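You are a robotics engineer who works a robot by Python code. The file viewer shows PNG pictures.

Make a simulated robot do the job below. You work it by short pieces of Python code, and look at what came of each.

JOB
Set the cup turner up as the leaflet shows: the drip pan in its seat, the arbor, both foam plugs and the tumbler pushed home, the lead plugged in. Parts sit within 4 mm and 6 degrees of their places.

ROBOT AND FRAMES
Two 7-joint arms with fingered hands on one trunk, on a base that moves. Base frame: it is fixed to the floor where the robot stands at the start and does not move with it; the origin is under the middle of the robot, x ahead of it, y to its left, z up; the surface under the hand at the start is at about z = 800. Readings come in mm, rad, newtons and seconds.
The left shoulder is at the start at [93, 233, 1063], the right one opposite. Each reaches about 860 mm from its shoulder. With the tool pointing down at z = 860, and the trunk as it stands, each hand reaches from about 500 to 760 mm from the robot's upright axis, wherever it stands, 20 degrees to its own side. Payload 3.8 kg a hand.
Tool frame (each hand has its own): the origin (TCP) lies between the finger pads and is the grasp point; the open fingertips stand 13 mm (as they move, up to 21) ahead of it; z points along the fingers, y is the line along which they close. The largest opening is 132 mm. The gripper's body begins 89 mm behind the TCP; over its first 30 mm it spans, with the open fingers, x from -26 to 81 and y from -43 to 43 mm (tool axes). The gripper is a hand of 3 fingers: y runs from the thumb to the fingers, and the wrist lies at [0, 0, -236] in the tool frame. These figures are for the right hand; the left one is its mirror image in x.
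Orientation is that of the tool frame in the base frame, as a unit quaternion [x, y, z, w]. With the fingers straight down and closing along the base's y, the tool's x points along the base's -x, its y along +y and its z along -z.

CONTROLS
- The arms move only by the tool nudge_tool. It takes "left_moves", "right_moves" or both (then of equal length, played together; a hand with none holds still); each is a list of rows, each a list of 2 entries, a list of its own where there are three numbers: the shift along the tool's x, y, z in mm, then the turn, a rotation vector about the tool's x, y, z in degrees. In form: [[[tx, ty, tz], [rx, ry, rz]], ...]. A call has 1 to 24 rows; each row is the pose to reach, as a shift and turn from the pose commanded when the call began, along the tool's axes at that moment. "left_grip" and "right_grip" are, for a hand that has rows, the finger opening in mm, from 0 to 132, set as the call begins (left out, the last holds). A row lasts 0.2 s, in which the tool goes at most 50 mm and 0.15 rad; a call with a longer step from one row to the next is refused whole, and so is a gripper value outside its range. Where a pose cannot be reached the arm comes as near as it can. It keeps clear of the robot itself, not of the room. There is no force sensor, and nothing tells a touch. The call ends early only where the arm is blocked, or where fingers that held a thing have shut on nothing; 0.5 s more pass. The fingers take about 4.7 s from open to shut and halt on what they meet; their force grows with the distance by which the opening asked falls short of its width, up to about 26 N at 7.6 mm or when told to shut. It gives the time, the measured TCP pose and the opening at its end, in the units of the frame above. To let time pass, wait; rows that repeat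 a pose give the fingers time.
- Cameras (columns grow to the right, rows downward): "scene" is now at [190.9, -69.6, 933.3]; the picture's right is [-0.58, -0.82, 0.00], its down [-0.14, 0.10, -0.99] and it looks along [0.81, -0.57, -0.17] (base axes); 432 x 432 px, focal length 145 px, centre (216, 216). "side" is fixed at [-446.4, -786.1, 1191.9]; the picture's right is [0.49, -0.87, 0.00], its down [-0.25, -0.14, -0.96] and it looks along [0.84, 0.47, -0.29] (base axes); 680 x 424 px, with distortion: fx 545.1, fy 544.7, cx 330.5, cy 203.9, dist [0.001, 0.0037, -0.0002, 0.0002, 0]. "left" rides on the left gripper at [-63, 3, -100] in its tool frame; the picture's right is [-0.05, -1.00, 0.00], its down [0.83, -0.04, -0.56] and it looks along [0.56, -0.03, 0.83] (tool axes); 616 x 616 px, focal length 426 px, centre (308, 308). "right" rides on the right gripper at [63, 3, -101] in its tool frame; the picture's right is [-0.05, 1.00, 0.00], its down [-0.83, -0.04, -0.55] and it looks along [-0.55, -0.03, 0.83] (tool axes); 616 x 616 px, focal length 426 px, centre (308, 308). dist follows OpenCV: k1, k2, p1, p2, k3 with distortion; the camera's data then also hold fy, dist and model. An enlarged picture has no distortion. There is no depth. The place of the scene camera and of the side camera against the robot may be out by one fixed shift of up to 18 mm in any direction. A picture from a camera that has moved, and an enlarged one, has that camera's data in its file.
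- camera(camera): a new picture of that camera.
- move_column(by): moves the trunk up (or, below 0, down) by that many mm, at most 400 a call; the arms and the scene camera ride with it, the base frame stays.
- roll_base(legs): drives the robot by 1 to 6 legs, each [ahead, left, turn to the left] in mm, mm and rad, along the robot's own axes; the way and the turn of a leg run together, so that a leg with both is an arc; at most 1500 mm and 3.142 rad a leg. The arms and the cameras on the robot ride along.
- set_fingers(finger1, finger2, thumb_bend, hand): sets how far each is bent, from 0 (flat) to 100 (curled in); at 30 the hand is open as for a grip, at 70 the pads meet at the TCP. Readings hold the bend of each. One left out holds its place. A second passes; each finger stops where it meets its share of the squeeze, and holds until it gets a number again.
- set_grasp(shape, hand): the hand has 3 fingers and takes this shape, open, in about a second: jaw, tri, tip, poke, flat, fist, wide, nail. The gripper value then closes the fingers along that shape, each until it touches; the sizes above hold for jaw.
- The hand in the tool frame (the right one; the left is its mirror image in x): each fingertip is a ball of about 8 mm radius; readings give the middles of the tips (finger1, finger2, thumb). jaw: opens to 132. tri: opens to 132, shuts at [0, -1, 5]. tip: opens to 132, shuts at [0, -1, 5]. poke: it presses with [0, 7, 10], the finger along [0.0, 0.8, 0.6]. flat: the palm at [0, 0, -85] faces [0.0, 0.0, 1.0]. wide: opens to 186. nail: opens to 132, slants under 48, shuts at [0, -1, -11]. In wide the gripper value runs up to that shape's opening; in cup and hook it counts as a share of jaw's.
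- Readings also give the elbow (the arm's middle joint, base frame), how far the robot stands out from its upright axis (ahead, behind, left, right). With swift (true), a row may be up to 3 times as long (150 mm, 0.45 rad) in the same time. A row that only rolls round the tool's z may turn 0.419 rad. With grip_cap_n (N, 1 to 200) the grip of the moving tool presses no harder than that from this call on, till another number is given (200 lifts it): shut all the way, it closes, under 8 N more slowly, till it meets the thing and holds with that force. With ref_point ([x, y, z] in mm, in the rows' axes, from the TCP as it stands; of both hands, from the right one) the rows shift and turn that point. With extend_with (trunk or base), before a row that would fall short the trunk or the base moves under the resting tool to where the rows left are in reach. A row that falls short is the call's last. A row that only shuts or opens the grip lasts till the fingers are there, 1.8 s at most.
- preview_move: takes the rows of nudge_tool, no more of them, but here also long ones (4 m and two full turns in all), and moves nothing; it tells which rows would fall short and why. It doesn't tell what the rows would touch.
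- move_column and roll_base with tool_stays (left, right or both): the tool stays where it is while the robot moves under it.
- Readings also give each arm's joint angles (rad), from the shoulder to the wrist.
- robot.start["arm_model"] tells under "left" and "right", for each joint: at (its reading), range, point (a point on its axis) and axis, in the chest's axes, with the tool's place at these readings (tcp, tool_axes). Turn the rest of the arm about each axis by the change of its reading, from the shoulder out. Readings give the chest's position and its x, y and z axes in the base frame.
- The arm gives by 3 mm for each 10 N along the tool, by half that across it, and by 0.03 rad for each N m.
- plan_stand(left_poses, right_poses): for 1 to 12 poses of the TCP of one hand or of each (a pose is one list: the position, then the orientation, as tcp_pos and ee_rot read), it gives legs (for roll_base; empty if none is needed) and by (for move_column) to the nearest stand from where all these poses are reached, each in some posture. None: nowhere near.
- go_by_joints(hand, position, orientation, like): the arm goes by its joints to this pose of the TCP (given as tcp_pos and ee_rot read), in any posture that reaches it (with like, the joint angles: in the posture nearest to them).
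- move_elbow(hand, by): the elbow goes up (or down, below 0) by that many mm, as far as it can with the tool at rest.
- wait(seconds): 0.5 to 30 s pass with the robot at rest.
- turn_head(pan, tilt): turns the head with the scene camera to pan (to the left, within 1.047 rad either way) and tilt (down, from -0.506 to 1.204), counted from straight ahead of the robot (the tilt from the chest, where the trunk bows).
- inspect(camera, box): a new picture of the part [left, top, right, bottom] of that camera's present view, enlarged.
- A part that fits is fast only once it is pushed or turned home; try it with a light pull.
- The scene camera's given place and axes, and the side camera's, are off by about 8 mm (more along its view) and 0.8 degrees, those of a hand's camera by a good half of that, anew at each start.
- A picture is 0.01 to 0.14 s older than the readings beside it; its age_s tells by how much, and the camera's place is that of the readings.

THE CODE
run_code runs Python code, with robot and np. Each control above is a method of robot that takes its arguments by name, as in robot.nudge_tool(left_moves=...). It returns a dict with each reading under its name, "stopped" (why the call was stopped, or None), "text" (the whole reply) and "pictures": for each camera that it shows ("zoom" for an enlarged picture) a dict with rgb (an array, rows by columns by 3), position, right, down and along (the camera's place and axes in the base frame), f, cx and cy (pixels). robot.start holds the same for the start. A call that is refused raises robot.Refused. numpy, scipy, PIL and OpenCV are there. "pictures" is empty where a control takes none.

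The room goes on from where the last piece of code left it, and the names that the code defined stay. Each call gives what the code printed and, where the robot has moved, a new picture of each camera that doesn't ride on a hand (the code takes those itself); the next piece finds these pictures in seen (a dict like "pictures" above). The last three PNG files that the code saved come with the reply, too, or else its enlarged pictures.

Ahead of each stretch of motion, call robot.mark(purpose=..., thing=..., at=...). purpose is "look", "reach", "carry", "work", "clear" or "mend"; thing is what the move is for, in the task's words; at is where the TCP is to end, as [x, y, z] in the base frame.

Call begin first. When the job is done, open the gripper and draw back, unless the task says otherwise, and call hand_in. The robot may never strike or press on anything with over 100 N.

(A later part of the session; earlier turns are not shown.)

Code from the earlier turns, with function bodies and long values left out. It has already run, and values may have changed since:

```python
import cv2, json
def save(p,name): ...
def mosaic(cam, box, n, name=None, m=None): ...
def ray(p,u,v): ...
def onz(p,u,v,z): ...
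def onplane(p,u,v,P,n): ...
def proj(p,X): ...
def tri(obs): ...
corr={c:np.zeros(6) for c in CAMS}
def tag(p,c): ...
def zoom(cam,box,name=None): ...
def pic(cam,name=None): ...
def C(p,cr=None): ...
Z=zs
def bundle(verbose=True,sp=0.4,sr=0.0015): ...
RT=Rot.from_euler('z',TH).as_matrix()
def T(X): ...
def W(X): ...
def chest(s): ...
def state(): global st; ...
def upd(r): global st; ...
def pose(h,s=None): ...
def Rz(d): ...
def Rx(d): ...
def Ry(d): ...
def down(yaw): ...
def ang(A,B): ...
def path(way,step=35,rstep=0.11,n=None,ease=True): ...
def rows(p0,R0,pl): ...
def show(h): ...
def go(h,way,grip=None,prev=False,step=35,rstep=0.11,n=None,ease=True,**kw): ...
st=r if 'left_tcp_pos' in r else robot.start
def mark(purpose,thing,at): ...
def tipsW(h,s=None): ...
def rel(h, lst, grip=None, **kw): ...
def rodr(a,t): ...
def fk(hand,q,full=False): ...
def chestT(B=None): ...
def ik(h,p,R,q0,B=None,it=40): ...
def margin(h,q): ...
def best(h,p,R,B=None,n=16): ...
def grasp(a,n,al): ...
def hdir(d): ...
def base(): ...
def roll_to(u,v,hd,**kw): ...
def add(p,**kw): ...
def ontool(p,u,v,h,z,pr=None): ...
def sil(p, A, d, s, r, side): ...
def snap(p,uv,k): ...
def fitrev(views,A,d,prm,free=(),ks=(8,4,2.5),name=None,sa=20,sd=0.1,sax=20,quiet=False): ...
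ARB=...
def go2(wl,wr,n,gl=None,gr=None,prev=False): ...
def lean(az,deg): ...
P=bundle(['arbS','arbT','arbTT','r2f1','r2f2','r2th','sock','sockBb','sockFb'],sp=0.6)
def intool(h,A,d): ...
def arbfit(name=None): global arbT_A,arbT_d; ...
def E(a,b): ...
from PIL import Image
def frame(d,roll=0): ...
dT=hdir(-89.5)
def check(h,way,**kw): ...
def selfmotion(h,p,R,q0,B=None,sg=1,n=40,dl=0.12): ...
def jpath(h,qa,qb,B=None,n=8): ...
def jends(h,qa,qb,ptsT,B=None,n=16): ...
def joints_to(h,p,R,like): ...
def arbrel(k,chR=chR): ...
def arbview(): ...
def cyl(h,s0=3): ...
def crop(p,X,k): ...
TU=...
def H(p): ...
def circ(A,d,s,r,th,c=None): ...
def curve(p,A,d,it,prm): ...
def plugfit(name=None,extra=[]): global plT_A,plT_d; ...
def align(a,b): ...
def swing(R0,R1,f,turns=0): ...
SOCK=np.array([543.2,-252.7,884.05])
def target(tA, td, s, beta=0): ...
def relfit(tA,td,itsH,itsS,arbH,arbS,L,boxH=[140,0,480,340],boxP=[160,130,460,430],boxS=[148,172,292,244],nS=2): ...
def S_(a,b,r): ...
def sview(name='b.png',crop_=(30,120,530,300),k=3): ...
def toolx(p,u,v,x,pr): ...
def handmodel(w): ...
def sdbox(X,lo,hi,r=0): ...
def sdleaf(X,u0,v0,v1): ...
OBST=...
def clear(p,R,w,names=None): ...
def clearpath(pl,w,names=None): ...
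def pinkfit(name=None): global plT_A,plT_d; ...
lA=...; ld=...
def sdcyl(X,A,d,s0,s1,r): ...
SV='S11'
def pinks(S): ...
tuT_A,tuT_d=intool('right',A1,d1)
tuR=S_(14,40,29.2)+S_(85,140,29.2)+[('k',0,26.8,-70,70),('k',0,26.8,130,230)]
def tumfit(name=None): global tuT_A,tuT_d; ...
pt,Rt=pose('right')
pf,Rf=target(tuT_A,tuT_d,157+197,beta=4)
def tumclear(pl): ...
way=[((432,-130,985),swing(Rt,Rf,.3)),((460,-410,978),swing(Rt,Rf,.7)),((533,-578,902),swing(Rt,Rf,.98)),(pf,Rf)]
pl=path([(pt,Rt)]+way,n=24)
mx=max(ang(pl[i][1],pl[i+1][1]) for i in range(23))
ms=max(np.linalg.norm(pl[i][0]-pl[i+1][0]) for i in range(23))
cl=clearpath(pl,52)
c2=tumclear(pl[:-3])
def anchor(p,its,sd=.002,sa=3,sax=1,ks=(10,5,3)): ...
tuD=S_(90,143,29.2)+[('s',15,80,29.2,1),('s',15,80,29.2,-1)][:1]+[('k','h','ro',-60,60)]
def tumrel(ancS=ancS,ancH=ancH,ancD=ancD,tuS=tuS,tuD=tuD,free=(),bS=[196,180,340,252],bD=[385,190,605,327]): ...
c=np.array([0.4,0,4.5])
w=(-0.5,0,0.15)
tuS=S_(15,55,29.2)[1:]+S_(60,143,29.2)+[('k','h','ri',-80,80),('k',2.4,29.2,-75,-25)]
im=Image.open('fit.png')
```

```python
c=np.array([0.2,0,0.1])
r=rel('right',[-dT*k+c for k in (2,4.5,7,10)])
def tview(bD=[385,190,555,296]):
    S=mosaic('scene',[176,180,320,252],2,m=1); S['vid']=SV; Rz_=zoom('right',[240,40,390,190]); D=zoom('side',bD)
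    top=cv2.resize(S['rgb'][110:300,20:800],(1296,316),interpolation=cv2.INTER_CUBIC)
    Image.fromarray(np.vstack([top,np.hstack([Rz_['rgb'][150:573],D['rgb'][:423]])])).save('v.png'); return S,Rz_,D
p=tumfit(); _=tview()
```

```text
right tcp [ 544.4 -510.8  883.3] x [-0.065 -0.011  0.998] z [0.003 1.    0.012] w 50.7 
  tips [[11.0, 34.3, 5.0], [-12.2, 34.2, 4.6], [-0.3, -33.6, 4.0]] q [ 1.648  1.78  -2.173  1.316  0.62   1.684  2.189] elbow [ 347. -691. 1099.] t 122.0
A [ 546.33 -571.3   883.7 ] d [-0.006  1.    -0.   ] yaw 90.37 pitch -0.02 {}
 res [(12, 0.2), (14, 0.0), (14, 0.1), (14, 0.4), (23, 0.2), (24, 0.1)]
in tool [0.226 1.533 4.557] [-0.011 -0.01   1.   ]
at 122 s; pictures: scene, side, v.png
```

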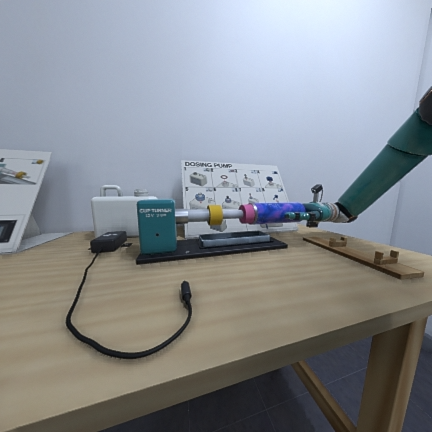

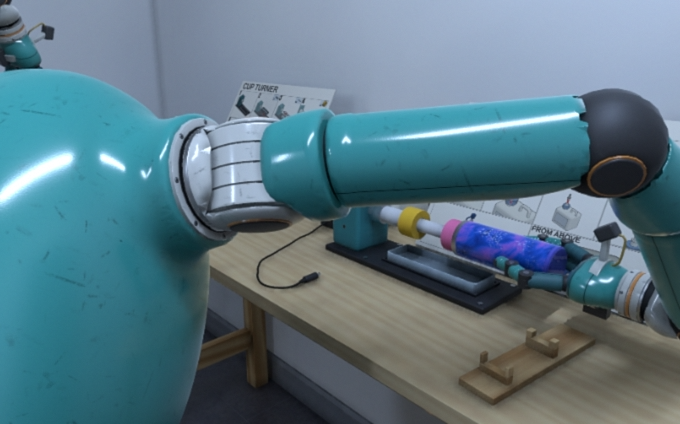

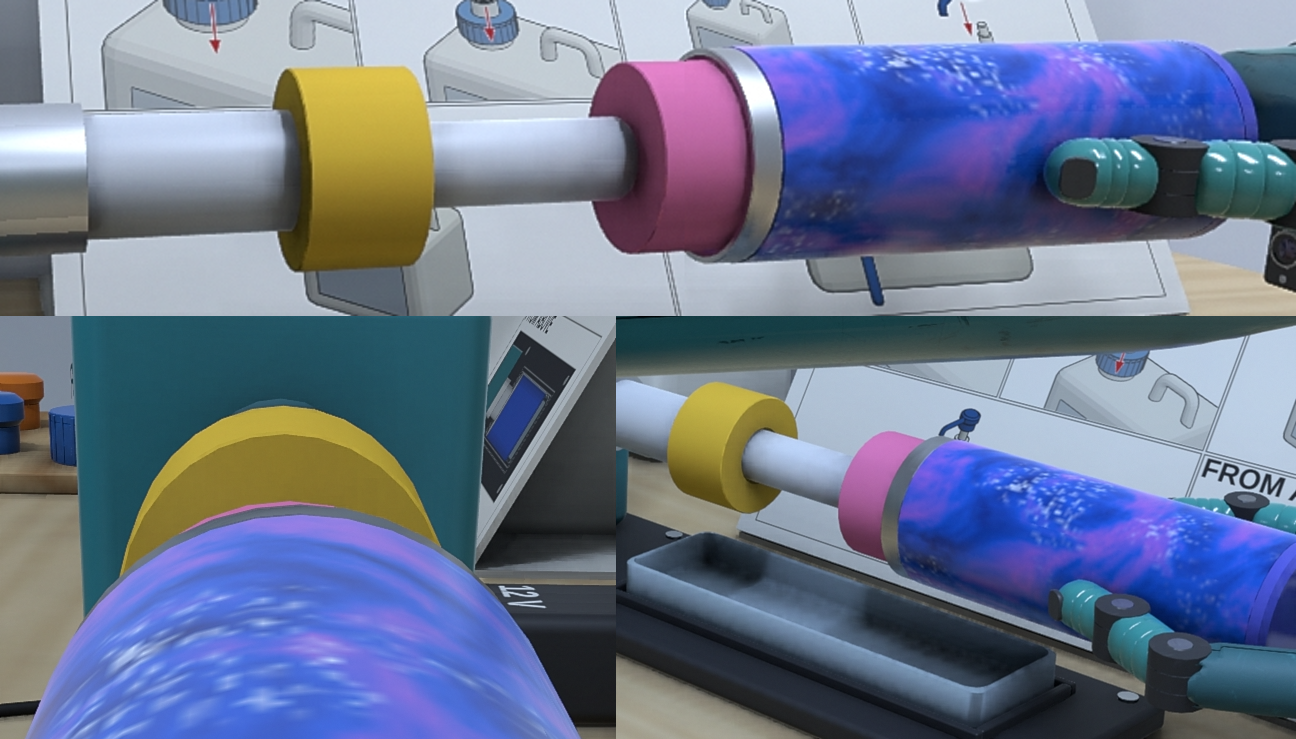

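```python
r=rel('right',[-dT*k for k in (4,11,21,33,46,59,71,78)])
p=tumfit()
ancS2=S_(54,74,25.4)+S_(4,40,15)+[('k',50,24.8,115,245),('k',50.6,25.4,-70,70)]
ancD2=S_(53,70,25.4)+[('k',50.6,25.4,-70,70)]
A,d,pr=tumrel(ancS2,[('k',50.6,25.4,-35,35)],ancD2,S_(60,143,29.2)+S_(15,55,29.2)[1:],tuD,bS=[176,180,320,252],bD=[360,180,580,317])
_=tview([360,180,530,286])
```

```text
right tcp [ 543.  -434.4  883.7] x [-0.067 -0.014  0.998] z [0.003 1.    0.014] w 50.7 
  tips [[11.0, 34.3, 5.0], [-12.2, 34.2, 4.6], [-0.3, -33.6, 4.0]] q [ 1.707  1.796 -2.096  1.559  0.597  1.422  2.171] elbow [ 344. -692. 1107.] t 123.9
A [ 544.87 -494.92  884.1 ] d [-0.005  1.    -0.   ] yaw 90.31 pitch -0.02 {}
 res [(10, 0.2), (14, 0.0), (14, 0.2), (14, 0.3), (23, 0.2), (24, 0.0)]
in tool [0.219 1.525 4.509] [-0.014 -0.009  1.   ]
anchors [ 0.08  0.3  -0.21] [ 0.54  0.   -0.12] [-0.02  0.38 -0.22]
A [ 544.32 -494.9   884.18] d [-0.005  1.    -0.001] yaw 90.31 pitch -0.05 {}
 res [(14, 0.7), (14, 1.0), (24, 0.4), (9, 1.0), (14, 0.8), (14, 0.5), (13, 1.5), (14, 0.3), (13, 0.8), (4, 1.3), (13, 0.2), (14, 0.1), (14, 0.4), (14, 0.1), (23, 0.2), (24, 0.0)]
mouth s 87.2  offset [-0.46 -0.   -0.  ]  base offset [-0.99 -0.01  0.13]
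at 124 s; pictures: scene, side, v.png
```

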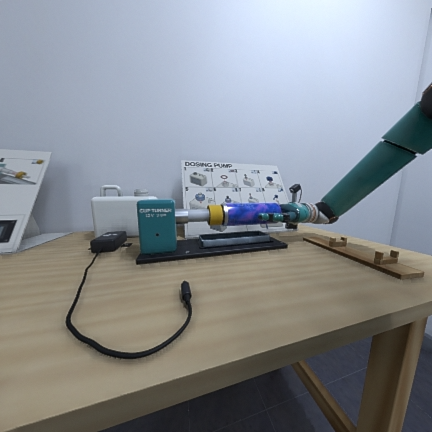

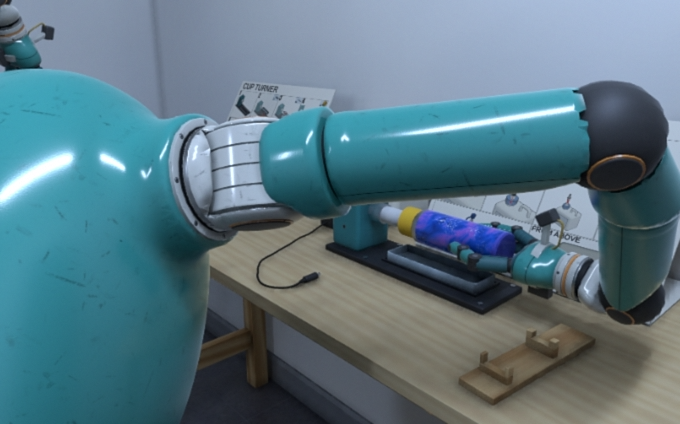

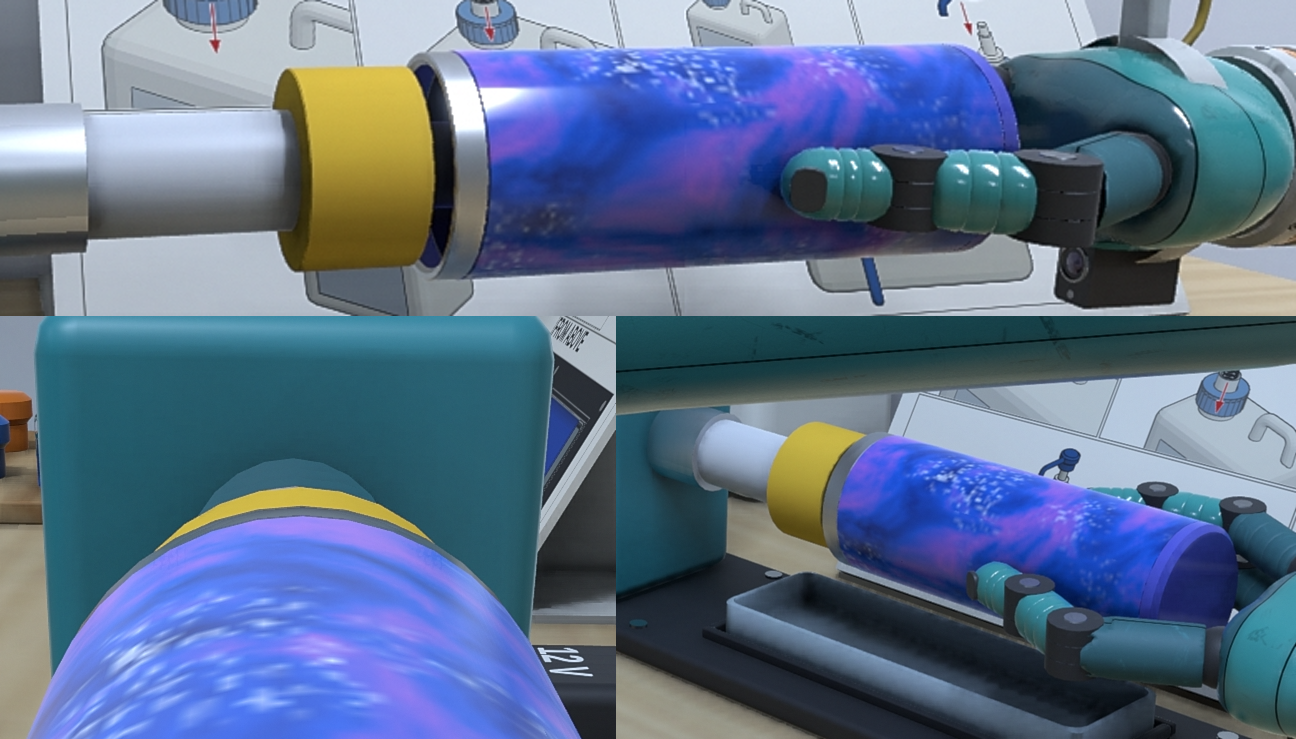

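```python
c=np.array([0.55,0,0])
r=rel('right',[-dT*k+c for k in (2.5,5,7.5,10,12.5)])
p=tumfit(); _=tview([360,180,530,286])
```

```text
right tcp [ 545.6 -420.5  883.6] x [-0.067 -0.012  0.998] z [0.001 1.    0.012] w 50.7 
  tips [[11.0, 34.3, 5.0], [-12.2, 34.2, 4.6], [-0.3, -33.6, 4.0]] q [ 1.714  1.791 -2.084  1.585  0.6    1.386  2.168] elbow [ 347. -693. 1102.] t 125.4
A [ 547.85 -480.95  883.85] d [-0.011  1.     0.002] yaw 90.61 pitch 0.11 {}
 res [(12, 0.4), (14, 0.0), (14, 0.1), (14, 0.1), (23, 0.2), (24, 0.2)]
in tool [0.227 1.521 4.505] [-0.009 -0.012  1.   ]
at 125 s; pictures: scene, side, v.png
```

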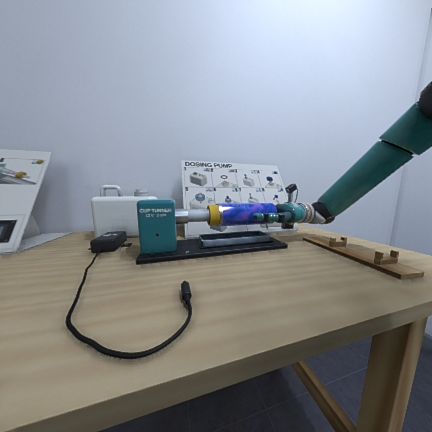

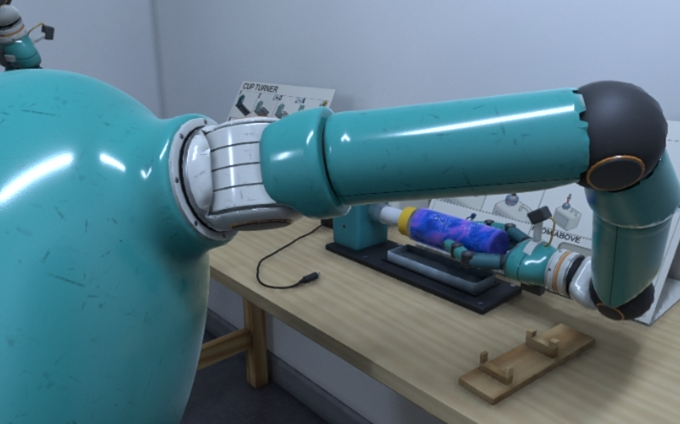

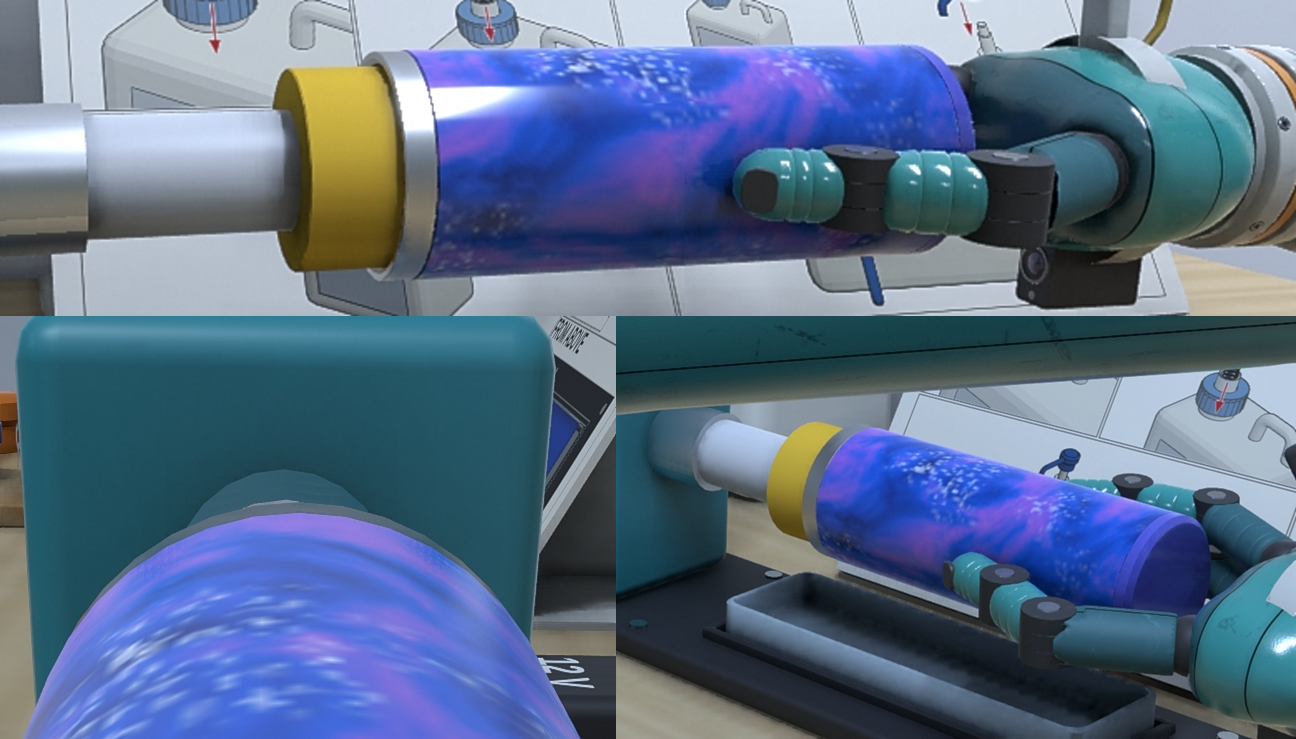

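```python
src=np.float32([(546,401),(790,400),(529,490),(780,490)]); dst=np.float32([[(T(P[k])-SOCK)@dT,T(P[k])[0]] for k in('scBL','scBR','scFL','scFR')])
Hm=cv2.getPerspectiveTransform(src,dst); q=cv2.perspectiveTransform(np.float32([[(581,445),(742,444),(543.5,445),(464,488),(461,515),(459,525)]]),Hm)[0]; print(q)
def mouths(S):
    Sx,_=anchor(S,S_(-22,-3,17.95)+S_(4,25,15)+[('k',0,17.95,-70,70)],sd=1e-4,sa=.1)
    best_=None
    A,d,_=fitrev([(Sx,S_(70,143,29.2)+[('k',148.3,29.2,-70,70),('k',156,29.3,-70,70)])],SOCK+(sg+156)*dT,-dT,TU,sd=1e-4,sa=.1,ks=(9,5,3),quiet=True)
    s=(A-SOCK)@dT; print('base s %.2f mouth s %.2f'%(s,s-156)); return s-156
sg=73; S,_,_=tview([360,180,530,286]); s0=mouths(S)
L=s0-q[0][0]; print(L)
r=rel('right',[-dT*k for k in (5,13,21,L-7,L-2,L+1,L+3.5)])
p=tumfit(); pt,Rt=pose('right'); sg=(pt+Rt@tuT_A-SOCK)@dT-156; S,_,_=tview([360,180,530,286]); s1=mouths(S); print('commanded',s0-L-3.5)
```

```text
[[ 36.661 543.417]
 [191.698 545.783]
 [  0.38  543.098]
 [-67.858 499.753]
 [-65.273 473.551]
 [-65.167 463.956]]
base s 228.03 mouth s 72.03
35.36978268127436
right tcp [ 542.8 -384.5  884.2] x [-0.067 -0.012  0.998] z [0.001 1.    0.012] w 50.7 
  tips [[11.0, 34.3, 5.0], [-12.2, 34.2, 4.6], [-0.3, -33.6, 4.0]] q [ 1.728  1.77  -2.047  1.669  0.618  1.274  2.15 ] elbow [ 354. -685. 1103.] t 127.0
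A [ 544.96 -445.43  884.69] d [-0.011  1.    -0.001] yaw 90.61 pitch -0.06 {}
 res [(13, 0.3), (14, 0.0), (14, 0.1), (14, 0.3), (23, 0.1), (24, 0.0)]
in tool [0.264 1.526 4.107] [-0.012 -0.012  1.   ]
base s 191.86 mouth s 35.86
commanded 33.16054153442383
at 127 s; pictures: scene, side, v.png
```

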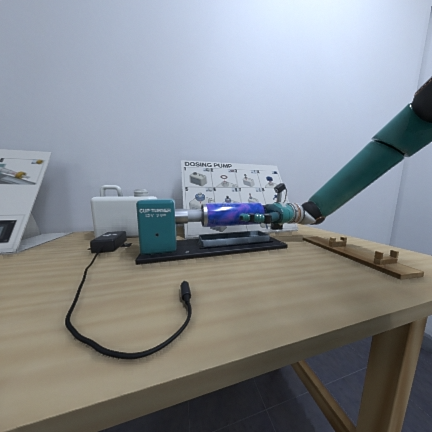

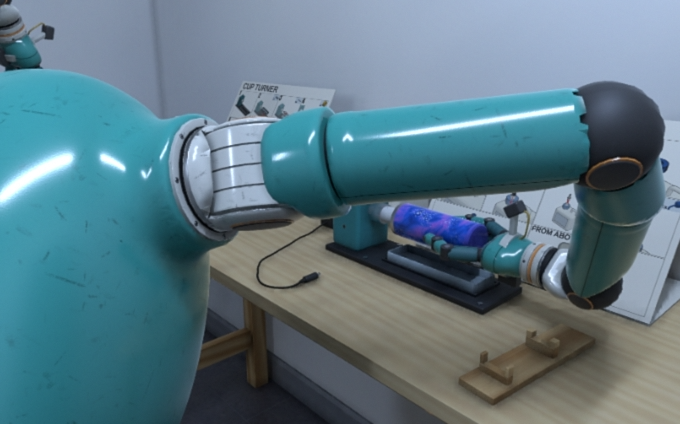

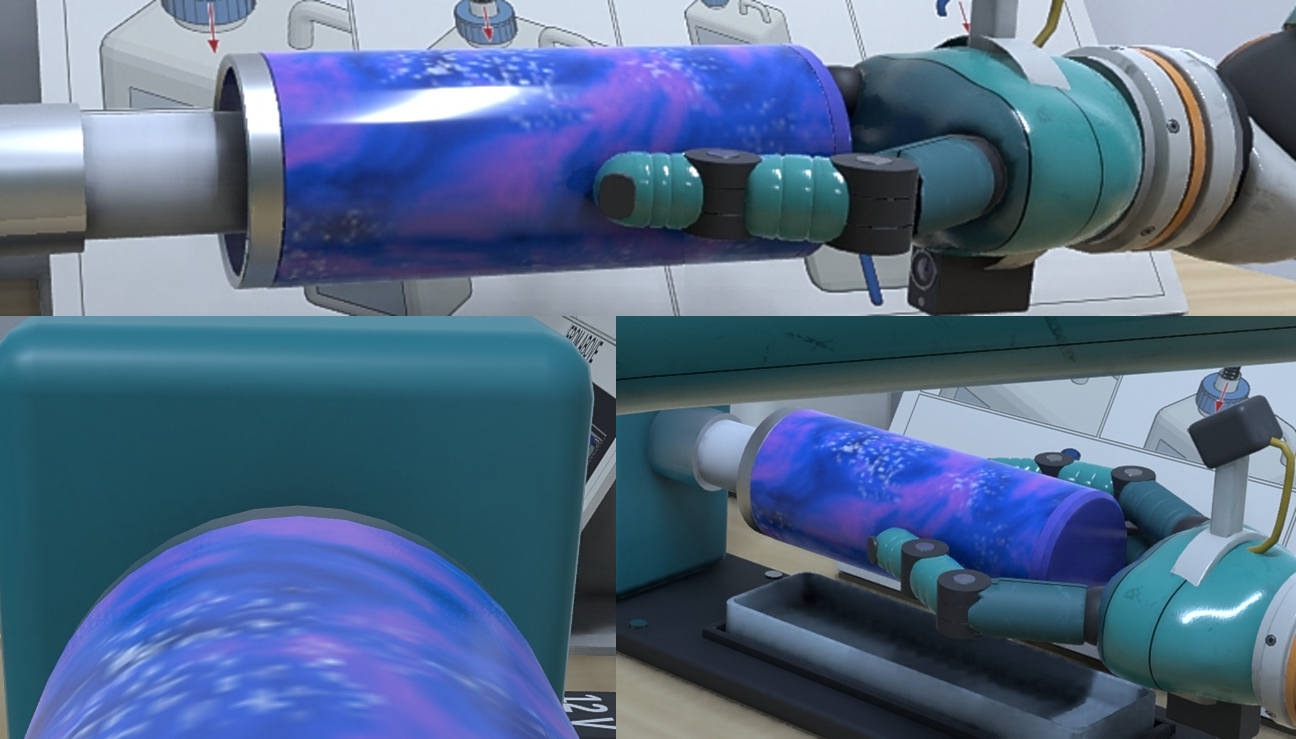

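```python
r=rel('right',[-dT*1.3,-dT*1.3,dT*2.5,dT*5.5])
p=tumfit(); sg=36; S,_,_=tview([360,180,530,286]); s2=mouths(S)
```

```text
right tcp [ 542.6 -384.8  884.2] x [-0.066 -0.013  0.998] z [0.002 1.    0.013] w 50.8 
  tips [[11.0, 34.3, 5.0], [-12.2, 34.2, 4.6], [-0.3, -33.6, 4.0]] q [ 1.723  1.77  -2.046  1.663  0.616  1.281  2.152] elbow [ 354. -685. 1103.] t 127.9
A [ 544.36 -445.    884.66] d [-0.007  1.    -0.002] yaw 90.39 pitch -0.10 {}
 res [(11, 0.2), (14, 0.0), (14, 0.3), (14, 0.2), (23, 0.2), (24, 0.2)]
in tool [0.202 1.283 4.801] [-0.014 -0.01   1.   ]
base s 191.30 mouth s 35.30
at 128 s; pictures: scene, side, v.png
```

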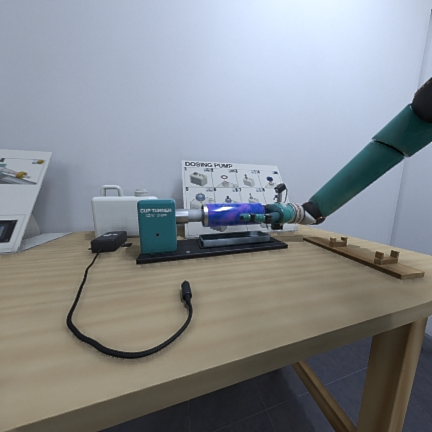

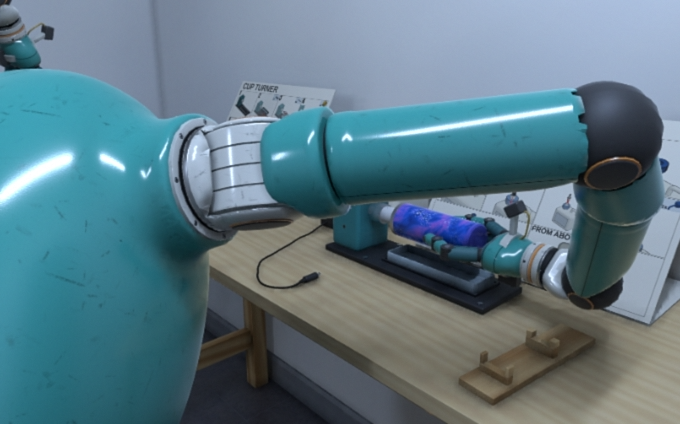

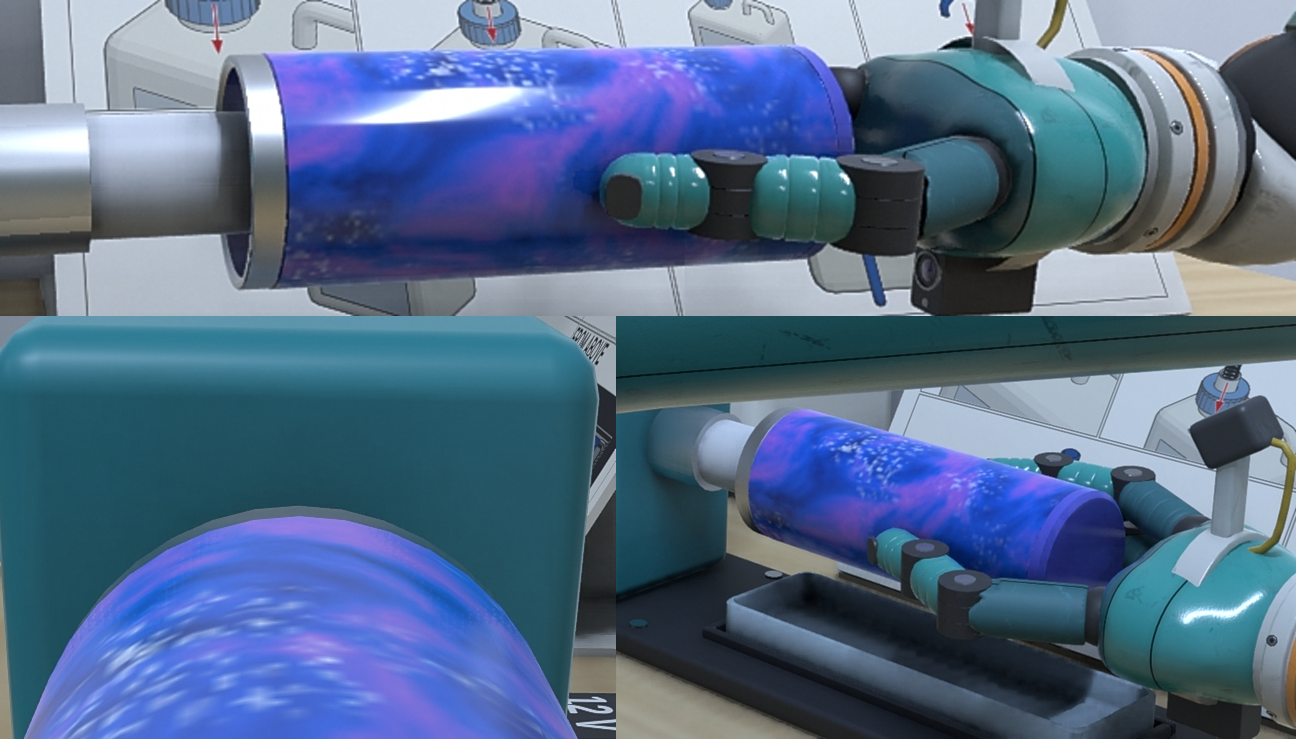

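```python
r=rel('right',[-dT*k for k in (4,7.5,9)])
p=tumfit(); sg=35.3; S,_,_=tview([360,180,530,286]); s3=mouths(S)
```

```text
right tcp [ 543.1 -381.4  884.6] x [-0.068 -0.011  0.998] z [0.006 1.    0.011] w 50.8 
  tips [[11.0, 34.3, 5.0], [-12.2, 34.2, 4.6], [-0.3, -33.6, 4.0]] q [ 1.723  1.77  -2.04   1.672  0.62   1.267  2.15 ] elbow [ 350. -686. 1103.] t 128.7
A [ 544.96 -442.69  885.16] d [-0.007  1.    -0.001] yaw 90.40 pitch -0.07 {}
 res [(12, 0.4), (14, 0.2), (14, 0.2), (14, 0.2), (23, 0.1), (24, 0.0)]
in tool [0.336 1.403 3.749] [-0.012 -0.014  1.   ]
base s 191.31 mouth s 35.31
at 129 s; pictures: scene, side, v.png
```

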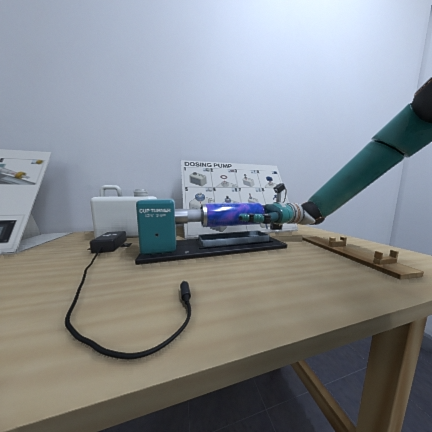

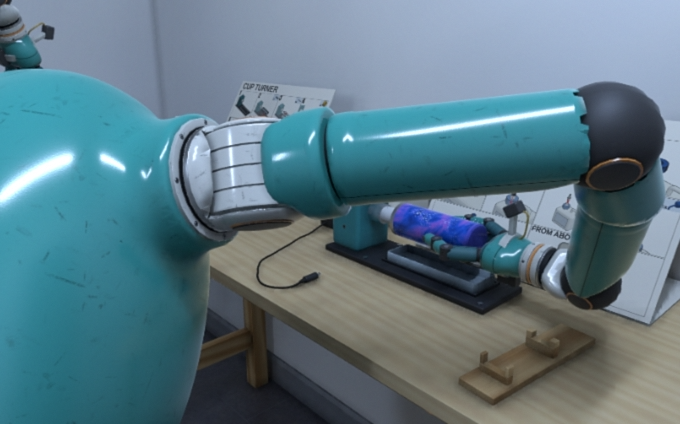

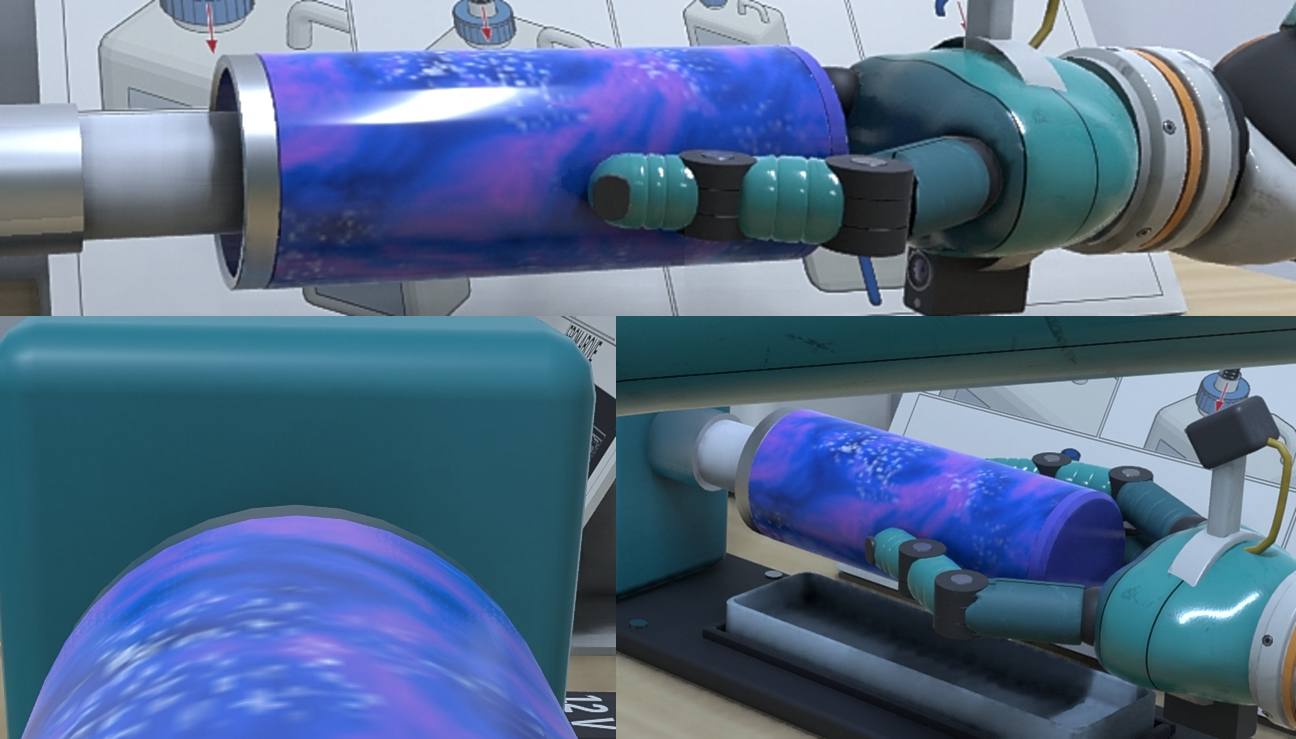

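```python
JACK=T(P['jack']); print(JACK)
for B in [(-6,-243,20),(-80,-90,0),(-120,-120,0),(-120,-200,10),(-90,-40,-10),(-150,-240,20)]:
    print(B)
    for nm,p,R in [('pick',(371,-240,797),down(8)),('jack',(479,-188,843),down(6))]:
        out=[]
        for seed in ([1.7,0.9,-0.9,1.9,-1.6,1.7,2.8],[2.1,0.9,-1.5,1.9,-1.3,1.3,2.8],[2.5,0.9,-2,1.9,-1.1,1.0,2.8]):
            q,e,pts=ik('right',p,R,seed,B); out.append(f"{q.round(2)} {pts[3].round(0)} {'' if e<3e-3 else 'X'}")
        print(' ',nm,*out,sep='\n    ')
```

```text
[ 501.058 -188.758  853.837]
(-6, -243, 20)
 
    pick
    [ 1.1   0.83 -0.46  2.33 -1.86  2.01  3.  ] [ 408. -534.  867.] X
    [ 2.88  0.74 -2.57  2.28 -0.98  0.5   3.  ] [ 387. -381. 1295.] X
    [ 2.88  0.74 -2.57  2.28 -0.98  0.5   3.  ] [ 387. -381. 1295.] X
 
    jack
    [ 1.51  0.8  -0.65  1.89 -1.79  2.01  3.  ] [ 466. -464.  952.] X
    [ 2.58  0.98 -2.13  1.93 -1.14  1.01  2.99] [ 441. -445. 1228.] 
    [ 2.57  0.99 -2.11  1.93 -1.15  1.02  3.  ] [ 442. -447. 1225.] 
(-80, -90, 0)
 
    pick
    [ 1.57  1.06 -0.96  2.06 -1.7   1.7   2.74] [ 266. -518.  999.] 
    [ 2.06  1.17 -1.6   2.07 -1.51  1.29  2.75] [ 272. -511. 1114.] 
    [ 2.48  1.08 -2.14  2.06 -1.33  0.95  2.7 ] [ 270. -466. 1200.] 
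 
    jack
    [ 1.8   0.82 -1.    1.54 -1.7   1.77  2.55] [ 316. -433. 1025.] 
    [ 2.14  0.91 -1.54  1.54 -1.38  1.42  2.54] [ 312. -433. 1119.] 
    [ 2.43  0.86 -1.99  1.54 -1.09  1.15  2.44] [ 301. -403. 1187.] 
(-120, -120, 0)
 
    pick
    [ 1.64  0.94 -1.    1.87 -1.72  1.71  2.68] [ 250. -511.  997.] 
    [ 2.07  1.04 -1.59  1.87 -1.48  1.31  2.69] [ 255. -506. 1107.] 
    [ 2.43  0.96 -2.08  1.87 -1.25  0.99  2.62] [ 250. -465. 1189.] 
 
    jack
    [ 1.87  0.68 -1.03  1.27 -1.73  1.75  2.44] [ 289. -415. 1032.] 
    [ 2.15  0.76 -1.54  1.28 -1.36  1.45  2.43] [ 287. -415. 1110.] 
    [ 2.37  0.72 -1.95  1.28 -1.05  1.22  2.34] [ 277. -391. 1167.] 
(-120, -200, 10)
 
    pick
    [ 1.62  0.96 -0.99  1.93 -1.72  1.71  2.89] [ 309. -530.  996.] 
    [ 2.08  1.07 -1.61  1.94 -1.48  1.29  2.9 ] [ 313. -523. 1112.] 
    [ 2.47  0.98 -2.13  1.93 -1.25  0.95  2.82] [ 299. -479. 1198.] 
 
    jack
    [ 1.84  0.75 -1.01  1.35 -1.72  1.75  2.62] [ 333. -444. 1029.] 
    [ 2.14  0.83 -1.55  1.36 -1.36  1.43  2.61] [ 330. -445. 1115.] 
    [ 2.4   0.78 -2.    1.36 -1.04  1.19  2.51] [ 315. -419. 1177.] 
(-90, -40, -10)
 
    pick
    [ 1.64  0.93 -1.    1.87 -1.72  1.71  2.52] [ 208. -488.  997.] 
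    [ 2.06  1.04 -1.57  1.88 -1.49  1.32  2.53] [ 214. -484. 1105.] 
    [ 2.42  0.96 -2.05  1.87 -1.26  1.    2.46] [ 215. -445. 1186.] 
 
    jack
    [ 1.88  0.65 -1.04  1.3  -1.73  1.75  2.33] [ 265. -392. 1032.] 
    [ 2.15  0.73 -1.53  1.31 -1.37  1.45  2.32] [ 263. -392. 1110.] 
    [ 2.37  0.69 -1.92  1.31 -1.07  1.22  2.24] [ 257. -368. 1167.] 
(-150, -240, 20)
 
    pick
    [ 1.56  1.09 -0.94  1.92 -1.7   1.69  2.93] [ 319. -533. 1003.] 
    [ 2.06  1.2  -1.62  1.93 -1.48  1.29  2.93] [ 322. -524. 1114.] 
    [ 2.47  1.1  -2.18  1.92 -1.25  0.96  2.86] [ 307. -482. 1197.] 
 
    jack
    [ 1.79  0.88 -0.97  1.34 -1.72  1.75  2.64] [ 339. -448. 1030.] 
    [ 2.11  0.97 -1.57  1.35 -1.35  1.43  2.63] [ 336. -448. 1115.] 
    [ 2.39  0.91 -2.05  1.35 -1.03  1.19  2.53] [ 320. -422. 1177.]
at 129 s; pictures: none, as the robot has not moved
```

```python
OBST['tumbler']=lambda X:sdcyl(X,SOCK,dT,35,191.5,29.4)
pt,Rt=pose('right'); Rl=down(27); p1=pt+5*dT
way=[(p1+[0,-18,62],swing(Rt,Rl,.06)),((495,-345,985),swing(Rt,Rl,.6)),((458,-235,960),Rl)]
pl=[(p1,Rt)]*2+path([(p1,Rt)]+way,n=18)
mx=max(ang(pl[i][1],pl[i+1][1]) for i in range(len(pl)-1)); cl=clearpath(pl[3:],66); print(mx,cl)
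t=robot.preview_move(right_moves=rows(pt,Rt,pl))['text']; print(t)
if t.startswith('every row') and mx<.15 and min(cl.values())>2:
    mark('clear','tumbler',way[-1][0])
    r=upd(robot.nudge_tool(right_moves=rows(pt,Rt,pl),right_grip=80)); show('right')
    sg=35.3; S,_,_=tview([360,180,530,286]); mouths(S)
    mark('reach',"lead's plug",(371,-240,797))
    r=roll_to(-80,-90,0)
    r=upd(robot.set_grasp(shape='nail',hand='right')); show('right'); print(st['right_bend'])
    R17=mosaic('right',[0,0,616,616],2,'a.png'); R17['vid']='R17'
```

```text
0.15351580628664047 {'jug': 223.3, 'handle': 304.3, 'neck': 255.8, 'cupleaf': 386.1, 'doseleaf': 88.5, 'wall': 224.5, 'motor': 55.2, 'plate': 107.0, 'pan': 99.9, 'table': 117.8, 'cradle': 117.6, 'posts': 123.4, 'arbor': 34.5, 'tumbler': 30.6}
every row is in reach
right fingertips at the last pose, as now bent (base frame): [[333.0, -344.0, 955.0], [357.0, -341.0, 955.0], [354.0, -410.0, 956.0]]
at 129 s; pictures: scene, side
```

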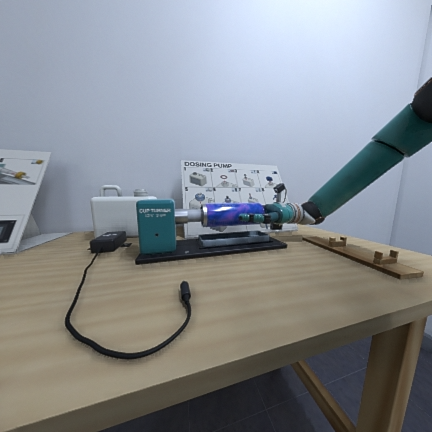

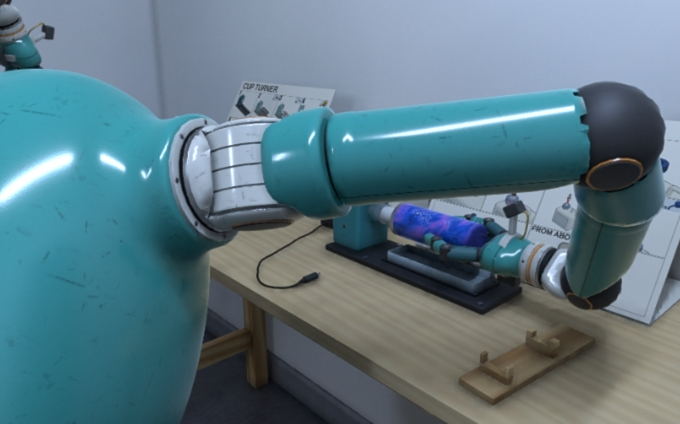

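```python
pl=[(p1,Rt)]*3+path([(p1,Rt)]+way,n=20)
mx=max(ang(pl[i][1],pl[i+1][1]) for i in range(len(pl)-1)); cl=clearpath(pl[4:],66); print(mx,min(cl.values()))
if mx<.15 and min(cl.values())>2:
    mark('clear','tumbler',way[-1][0])
    r=upd(robot.nudge_tool(right_moves=rows(pt,Rt,pl),right_grip=100)); show('right')
    sg=35.3; S,_,_=tview([360,180,530,286]); mouths(S)
    mark('reach',"lead's plug",(371,-240,797))
    r=roll_to(-80,-90,0)
    r=upd(robot.set_grasp(shape='nail',hand='right')); show('right'); print(st['right_bend'])
    R17=pic('right','a.png'); R17['vid']='R17'
```

```text
0.13700873034184052 30.0
right tcp [ 458.1 -232.2  959.5] x [-0.889 -0.459 -0.006] z [ 0.006  0.001 -1.   ] w 97.6 
  tips [[12.1, 57.4, 5.5], [-12.3, 56.9, 5.8], [0.7, -59.3, 3.7]] q [ 2.283  1.255 -1.363  2.019 -1.196  1.611  2.721] elbow [ 448. -530. 1175.] t 133.7
base s 191.26 mouth s 35.26
base [-84.2 -89.6  -0.1]
right tcp [ 358.4 -240.5  960.5] x [-0.993 -0.122 -0.006] z [ 0.006  0.001 -1.   ] w 129.7 
  tips [[11.8, 73.8, 4.8], [-12.0, 74.4, 4.9], [0.1, -75.4, 4.7]] q [ 2.283  1.258 -1.363  2.021 -1.194  1.609  2.719] elbow [ 241. -517. 1170.] t 137.0
[30.0, 30.0, 31.0]
at 137 s; pictures: scene, side, v.png, a.png
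```

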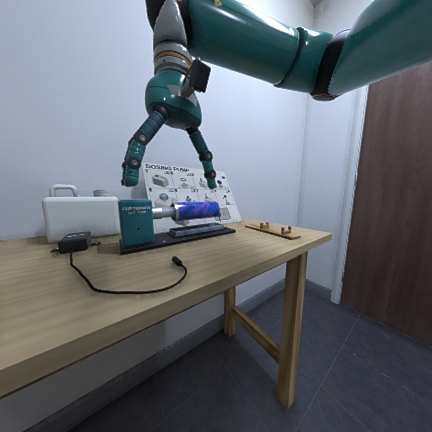

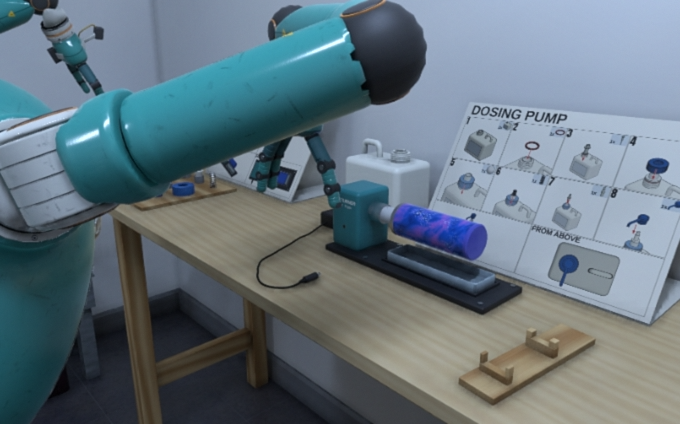

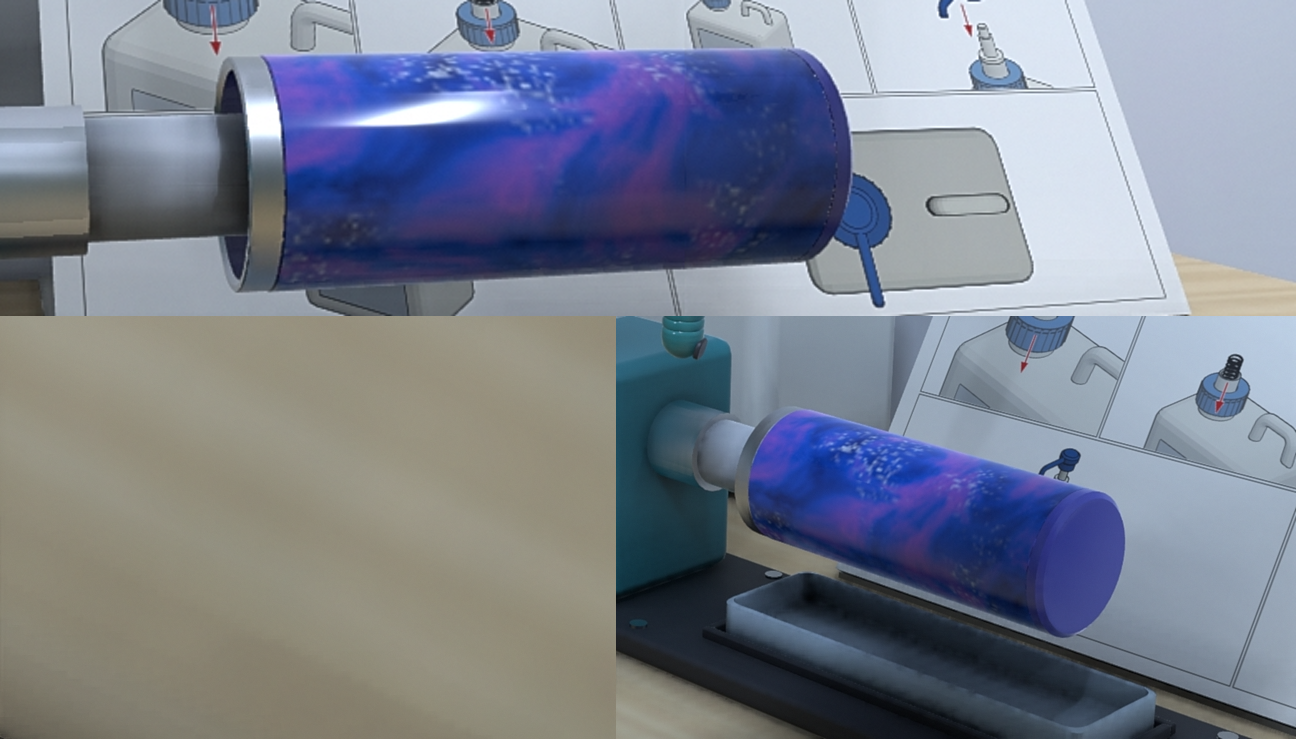

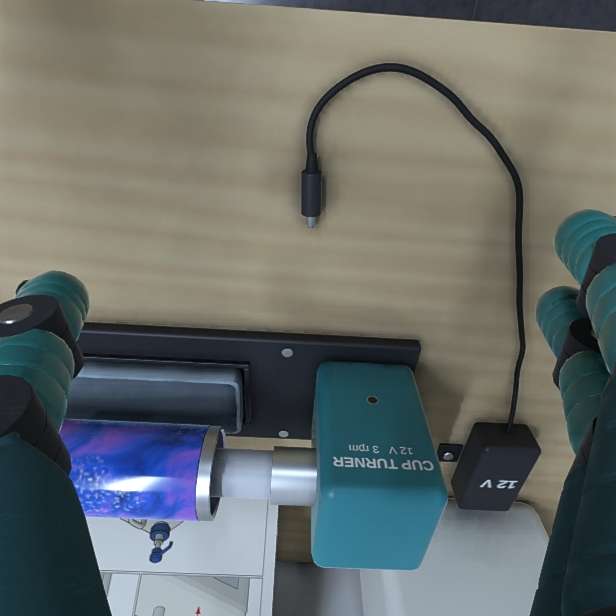

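```python
R17m=zoom('right',[270,325,450,505],'a.png'); R17m['vid']='R17'
R17p=zoom('right',[260,135,363,238]); R17p['vid']='R17'
LP=dict(rb=6.,lb=26.,rp=2.5)
lpI=S_(2,24,'rb')+S_(-6,-3,'rp')+[('k',0.3,'rb',-70,70),('k',25.8,'rb',-70,70)]
lA,ld,_=fitrev([(R17p,lpI)],lA,ld,LP,ks=(16,8,4,3),sa=1,sd=.01)
Gl=lA+22*ld; print(Gl)
r=go('right',[((Gl[0],Gl[1],835),down(7))],grip=26,n=19)
print(st['right_bend'])
R18=zoom('right',[100,100,520,520],'b.png')
D1=zoom('side',[255,225,368,296]); S1_=zoom('scene',[142,205,214,277])
Image.fromarray(np.hstack([D1['rgb'][:423],S1_['rgb'][:423]])).save('c.png')
```

```text
A [ 390.27 -237.62  816.07] d [-0.998 -0.06  -0.031] yaw -176.56 pitch -1.78 {}
 res [(11, 0.3), (14, 0.2), (14, 0.6), (14, 1.7), (24, 0.2), (12, 0.8)]
[ 368.316 -238.938  815.389]
right tcp [ 366.9 -239.4  834. ] x [-0.993 -0.122 -0.004] z [ 0.004 -0.001 -1.   ] w 26.3 
  tips [[12.4, 21.2, -11.3], [-11.8, 20.8, -10.9], [0.2, -22.3, -11.9]] q [ 2.072  1.203 -1.485  2.075 -1.45   1.395  2.758] elbow [ 264. -516. 1119.] t 141.1
[68.0, 67.0, 51.0]
at 141 s; pictures: scene, side, a.png, b.png, c.png
```

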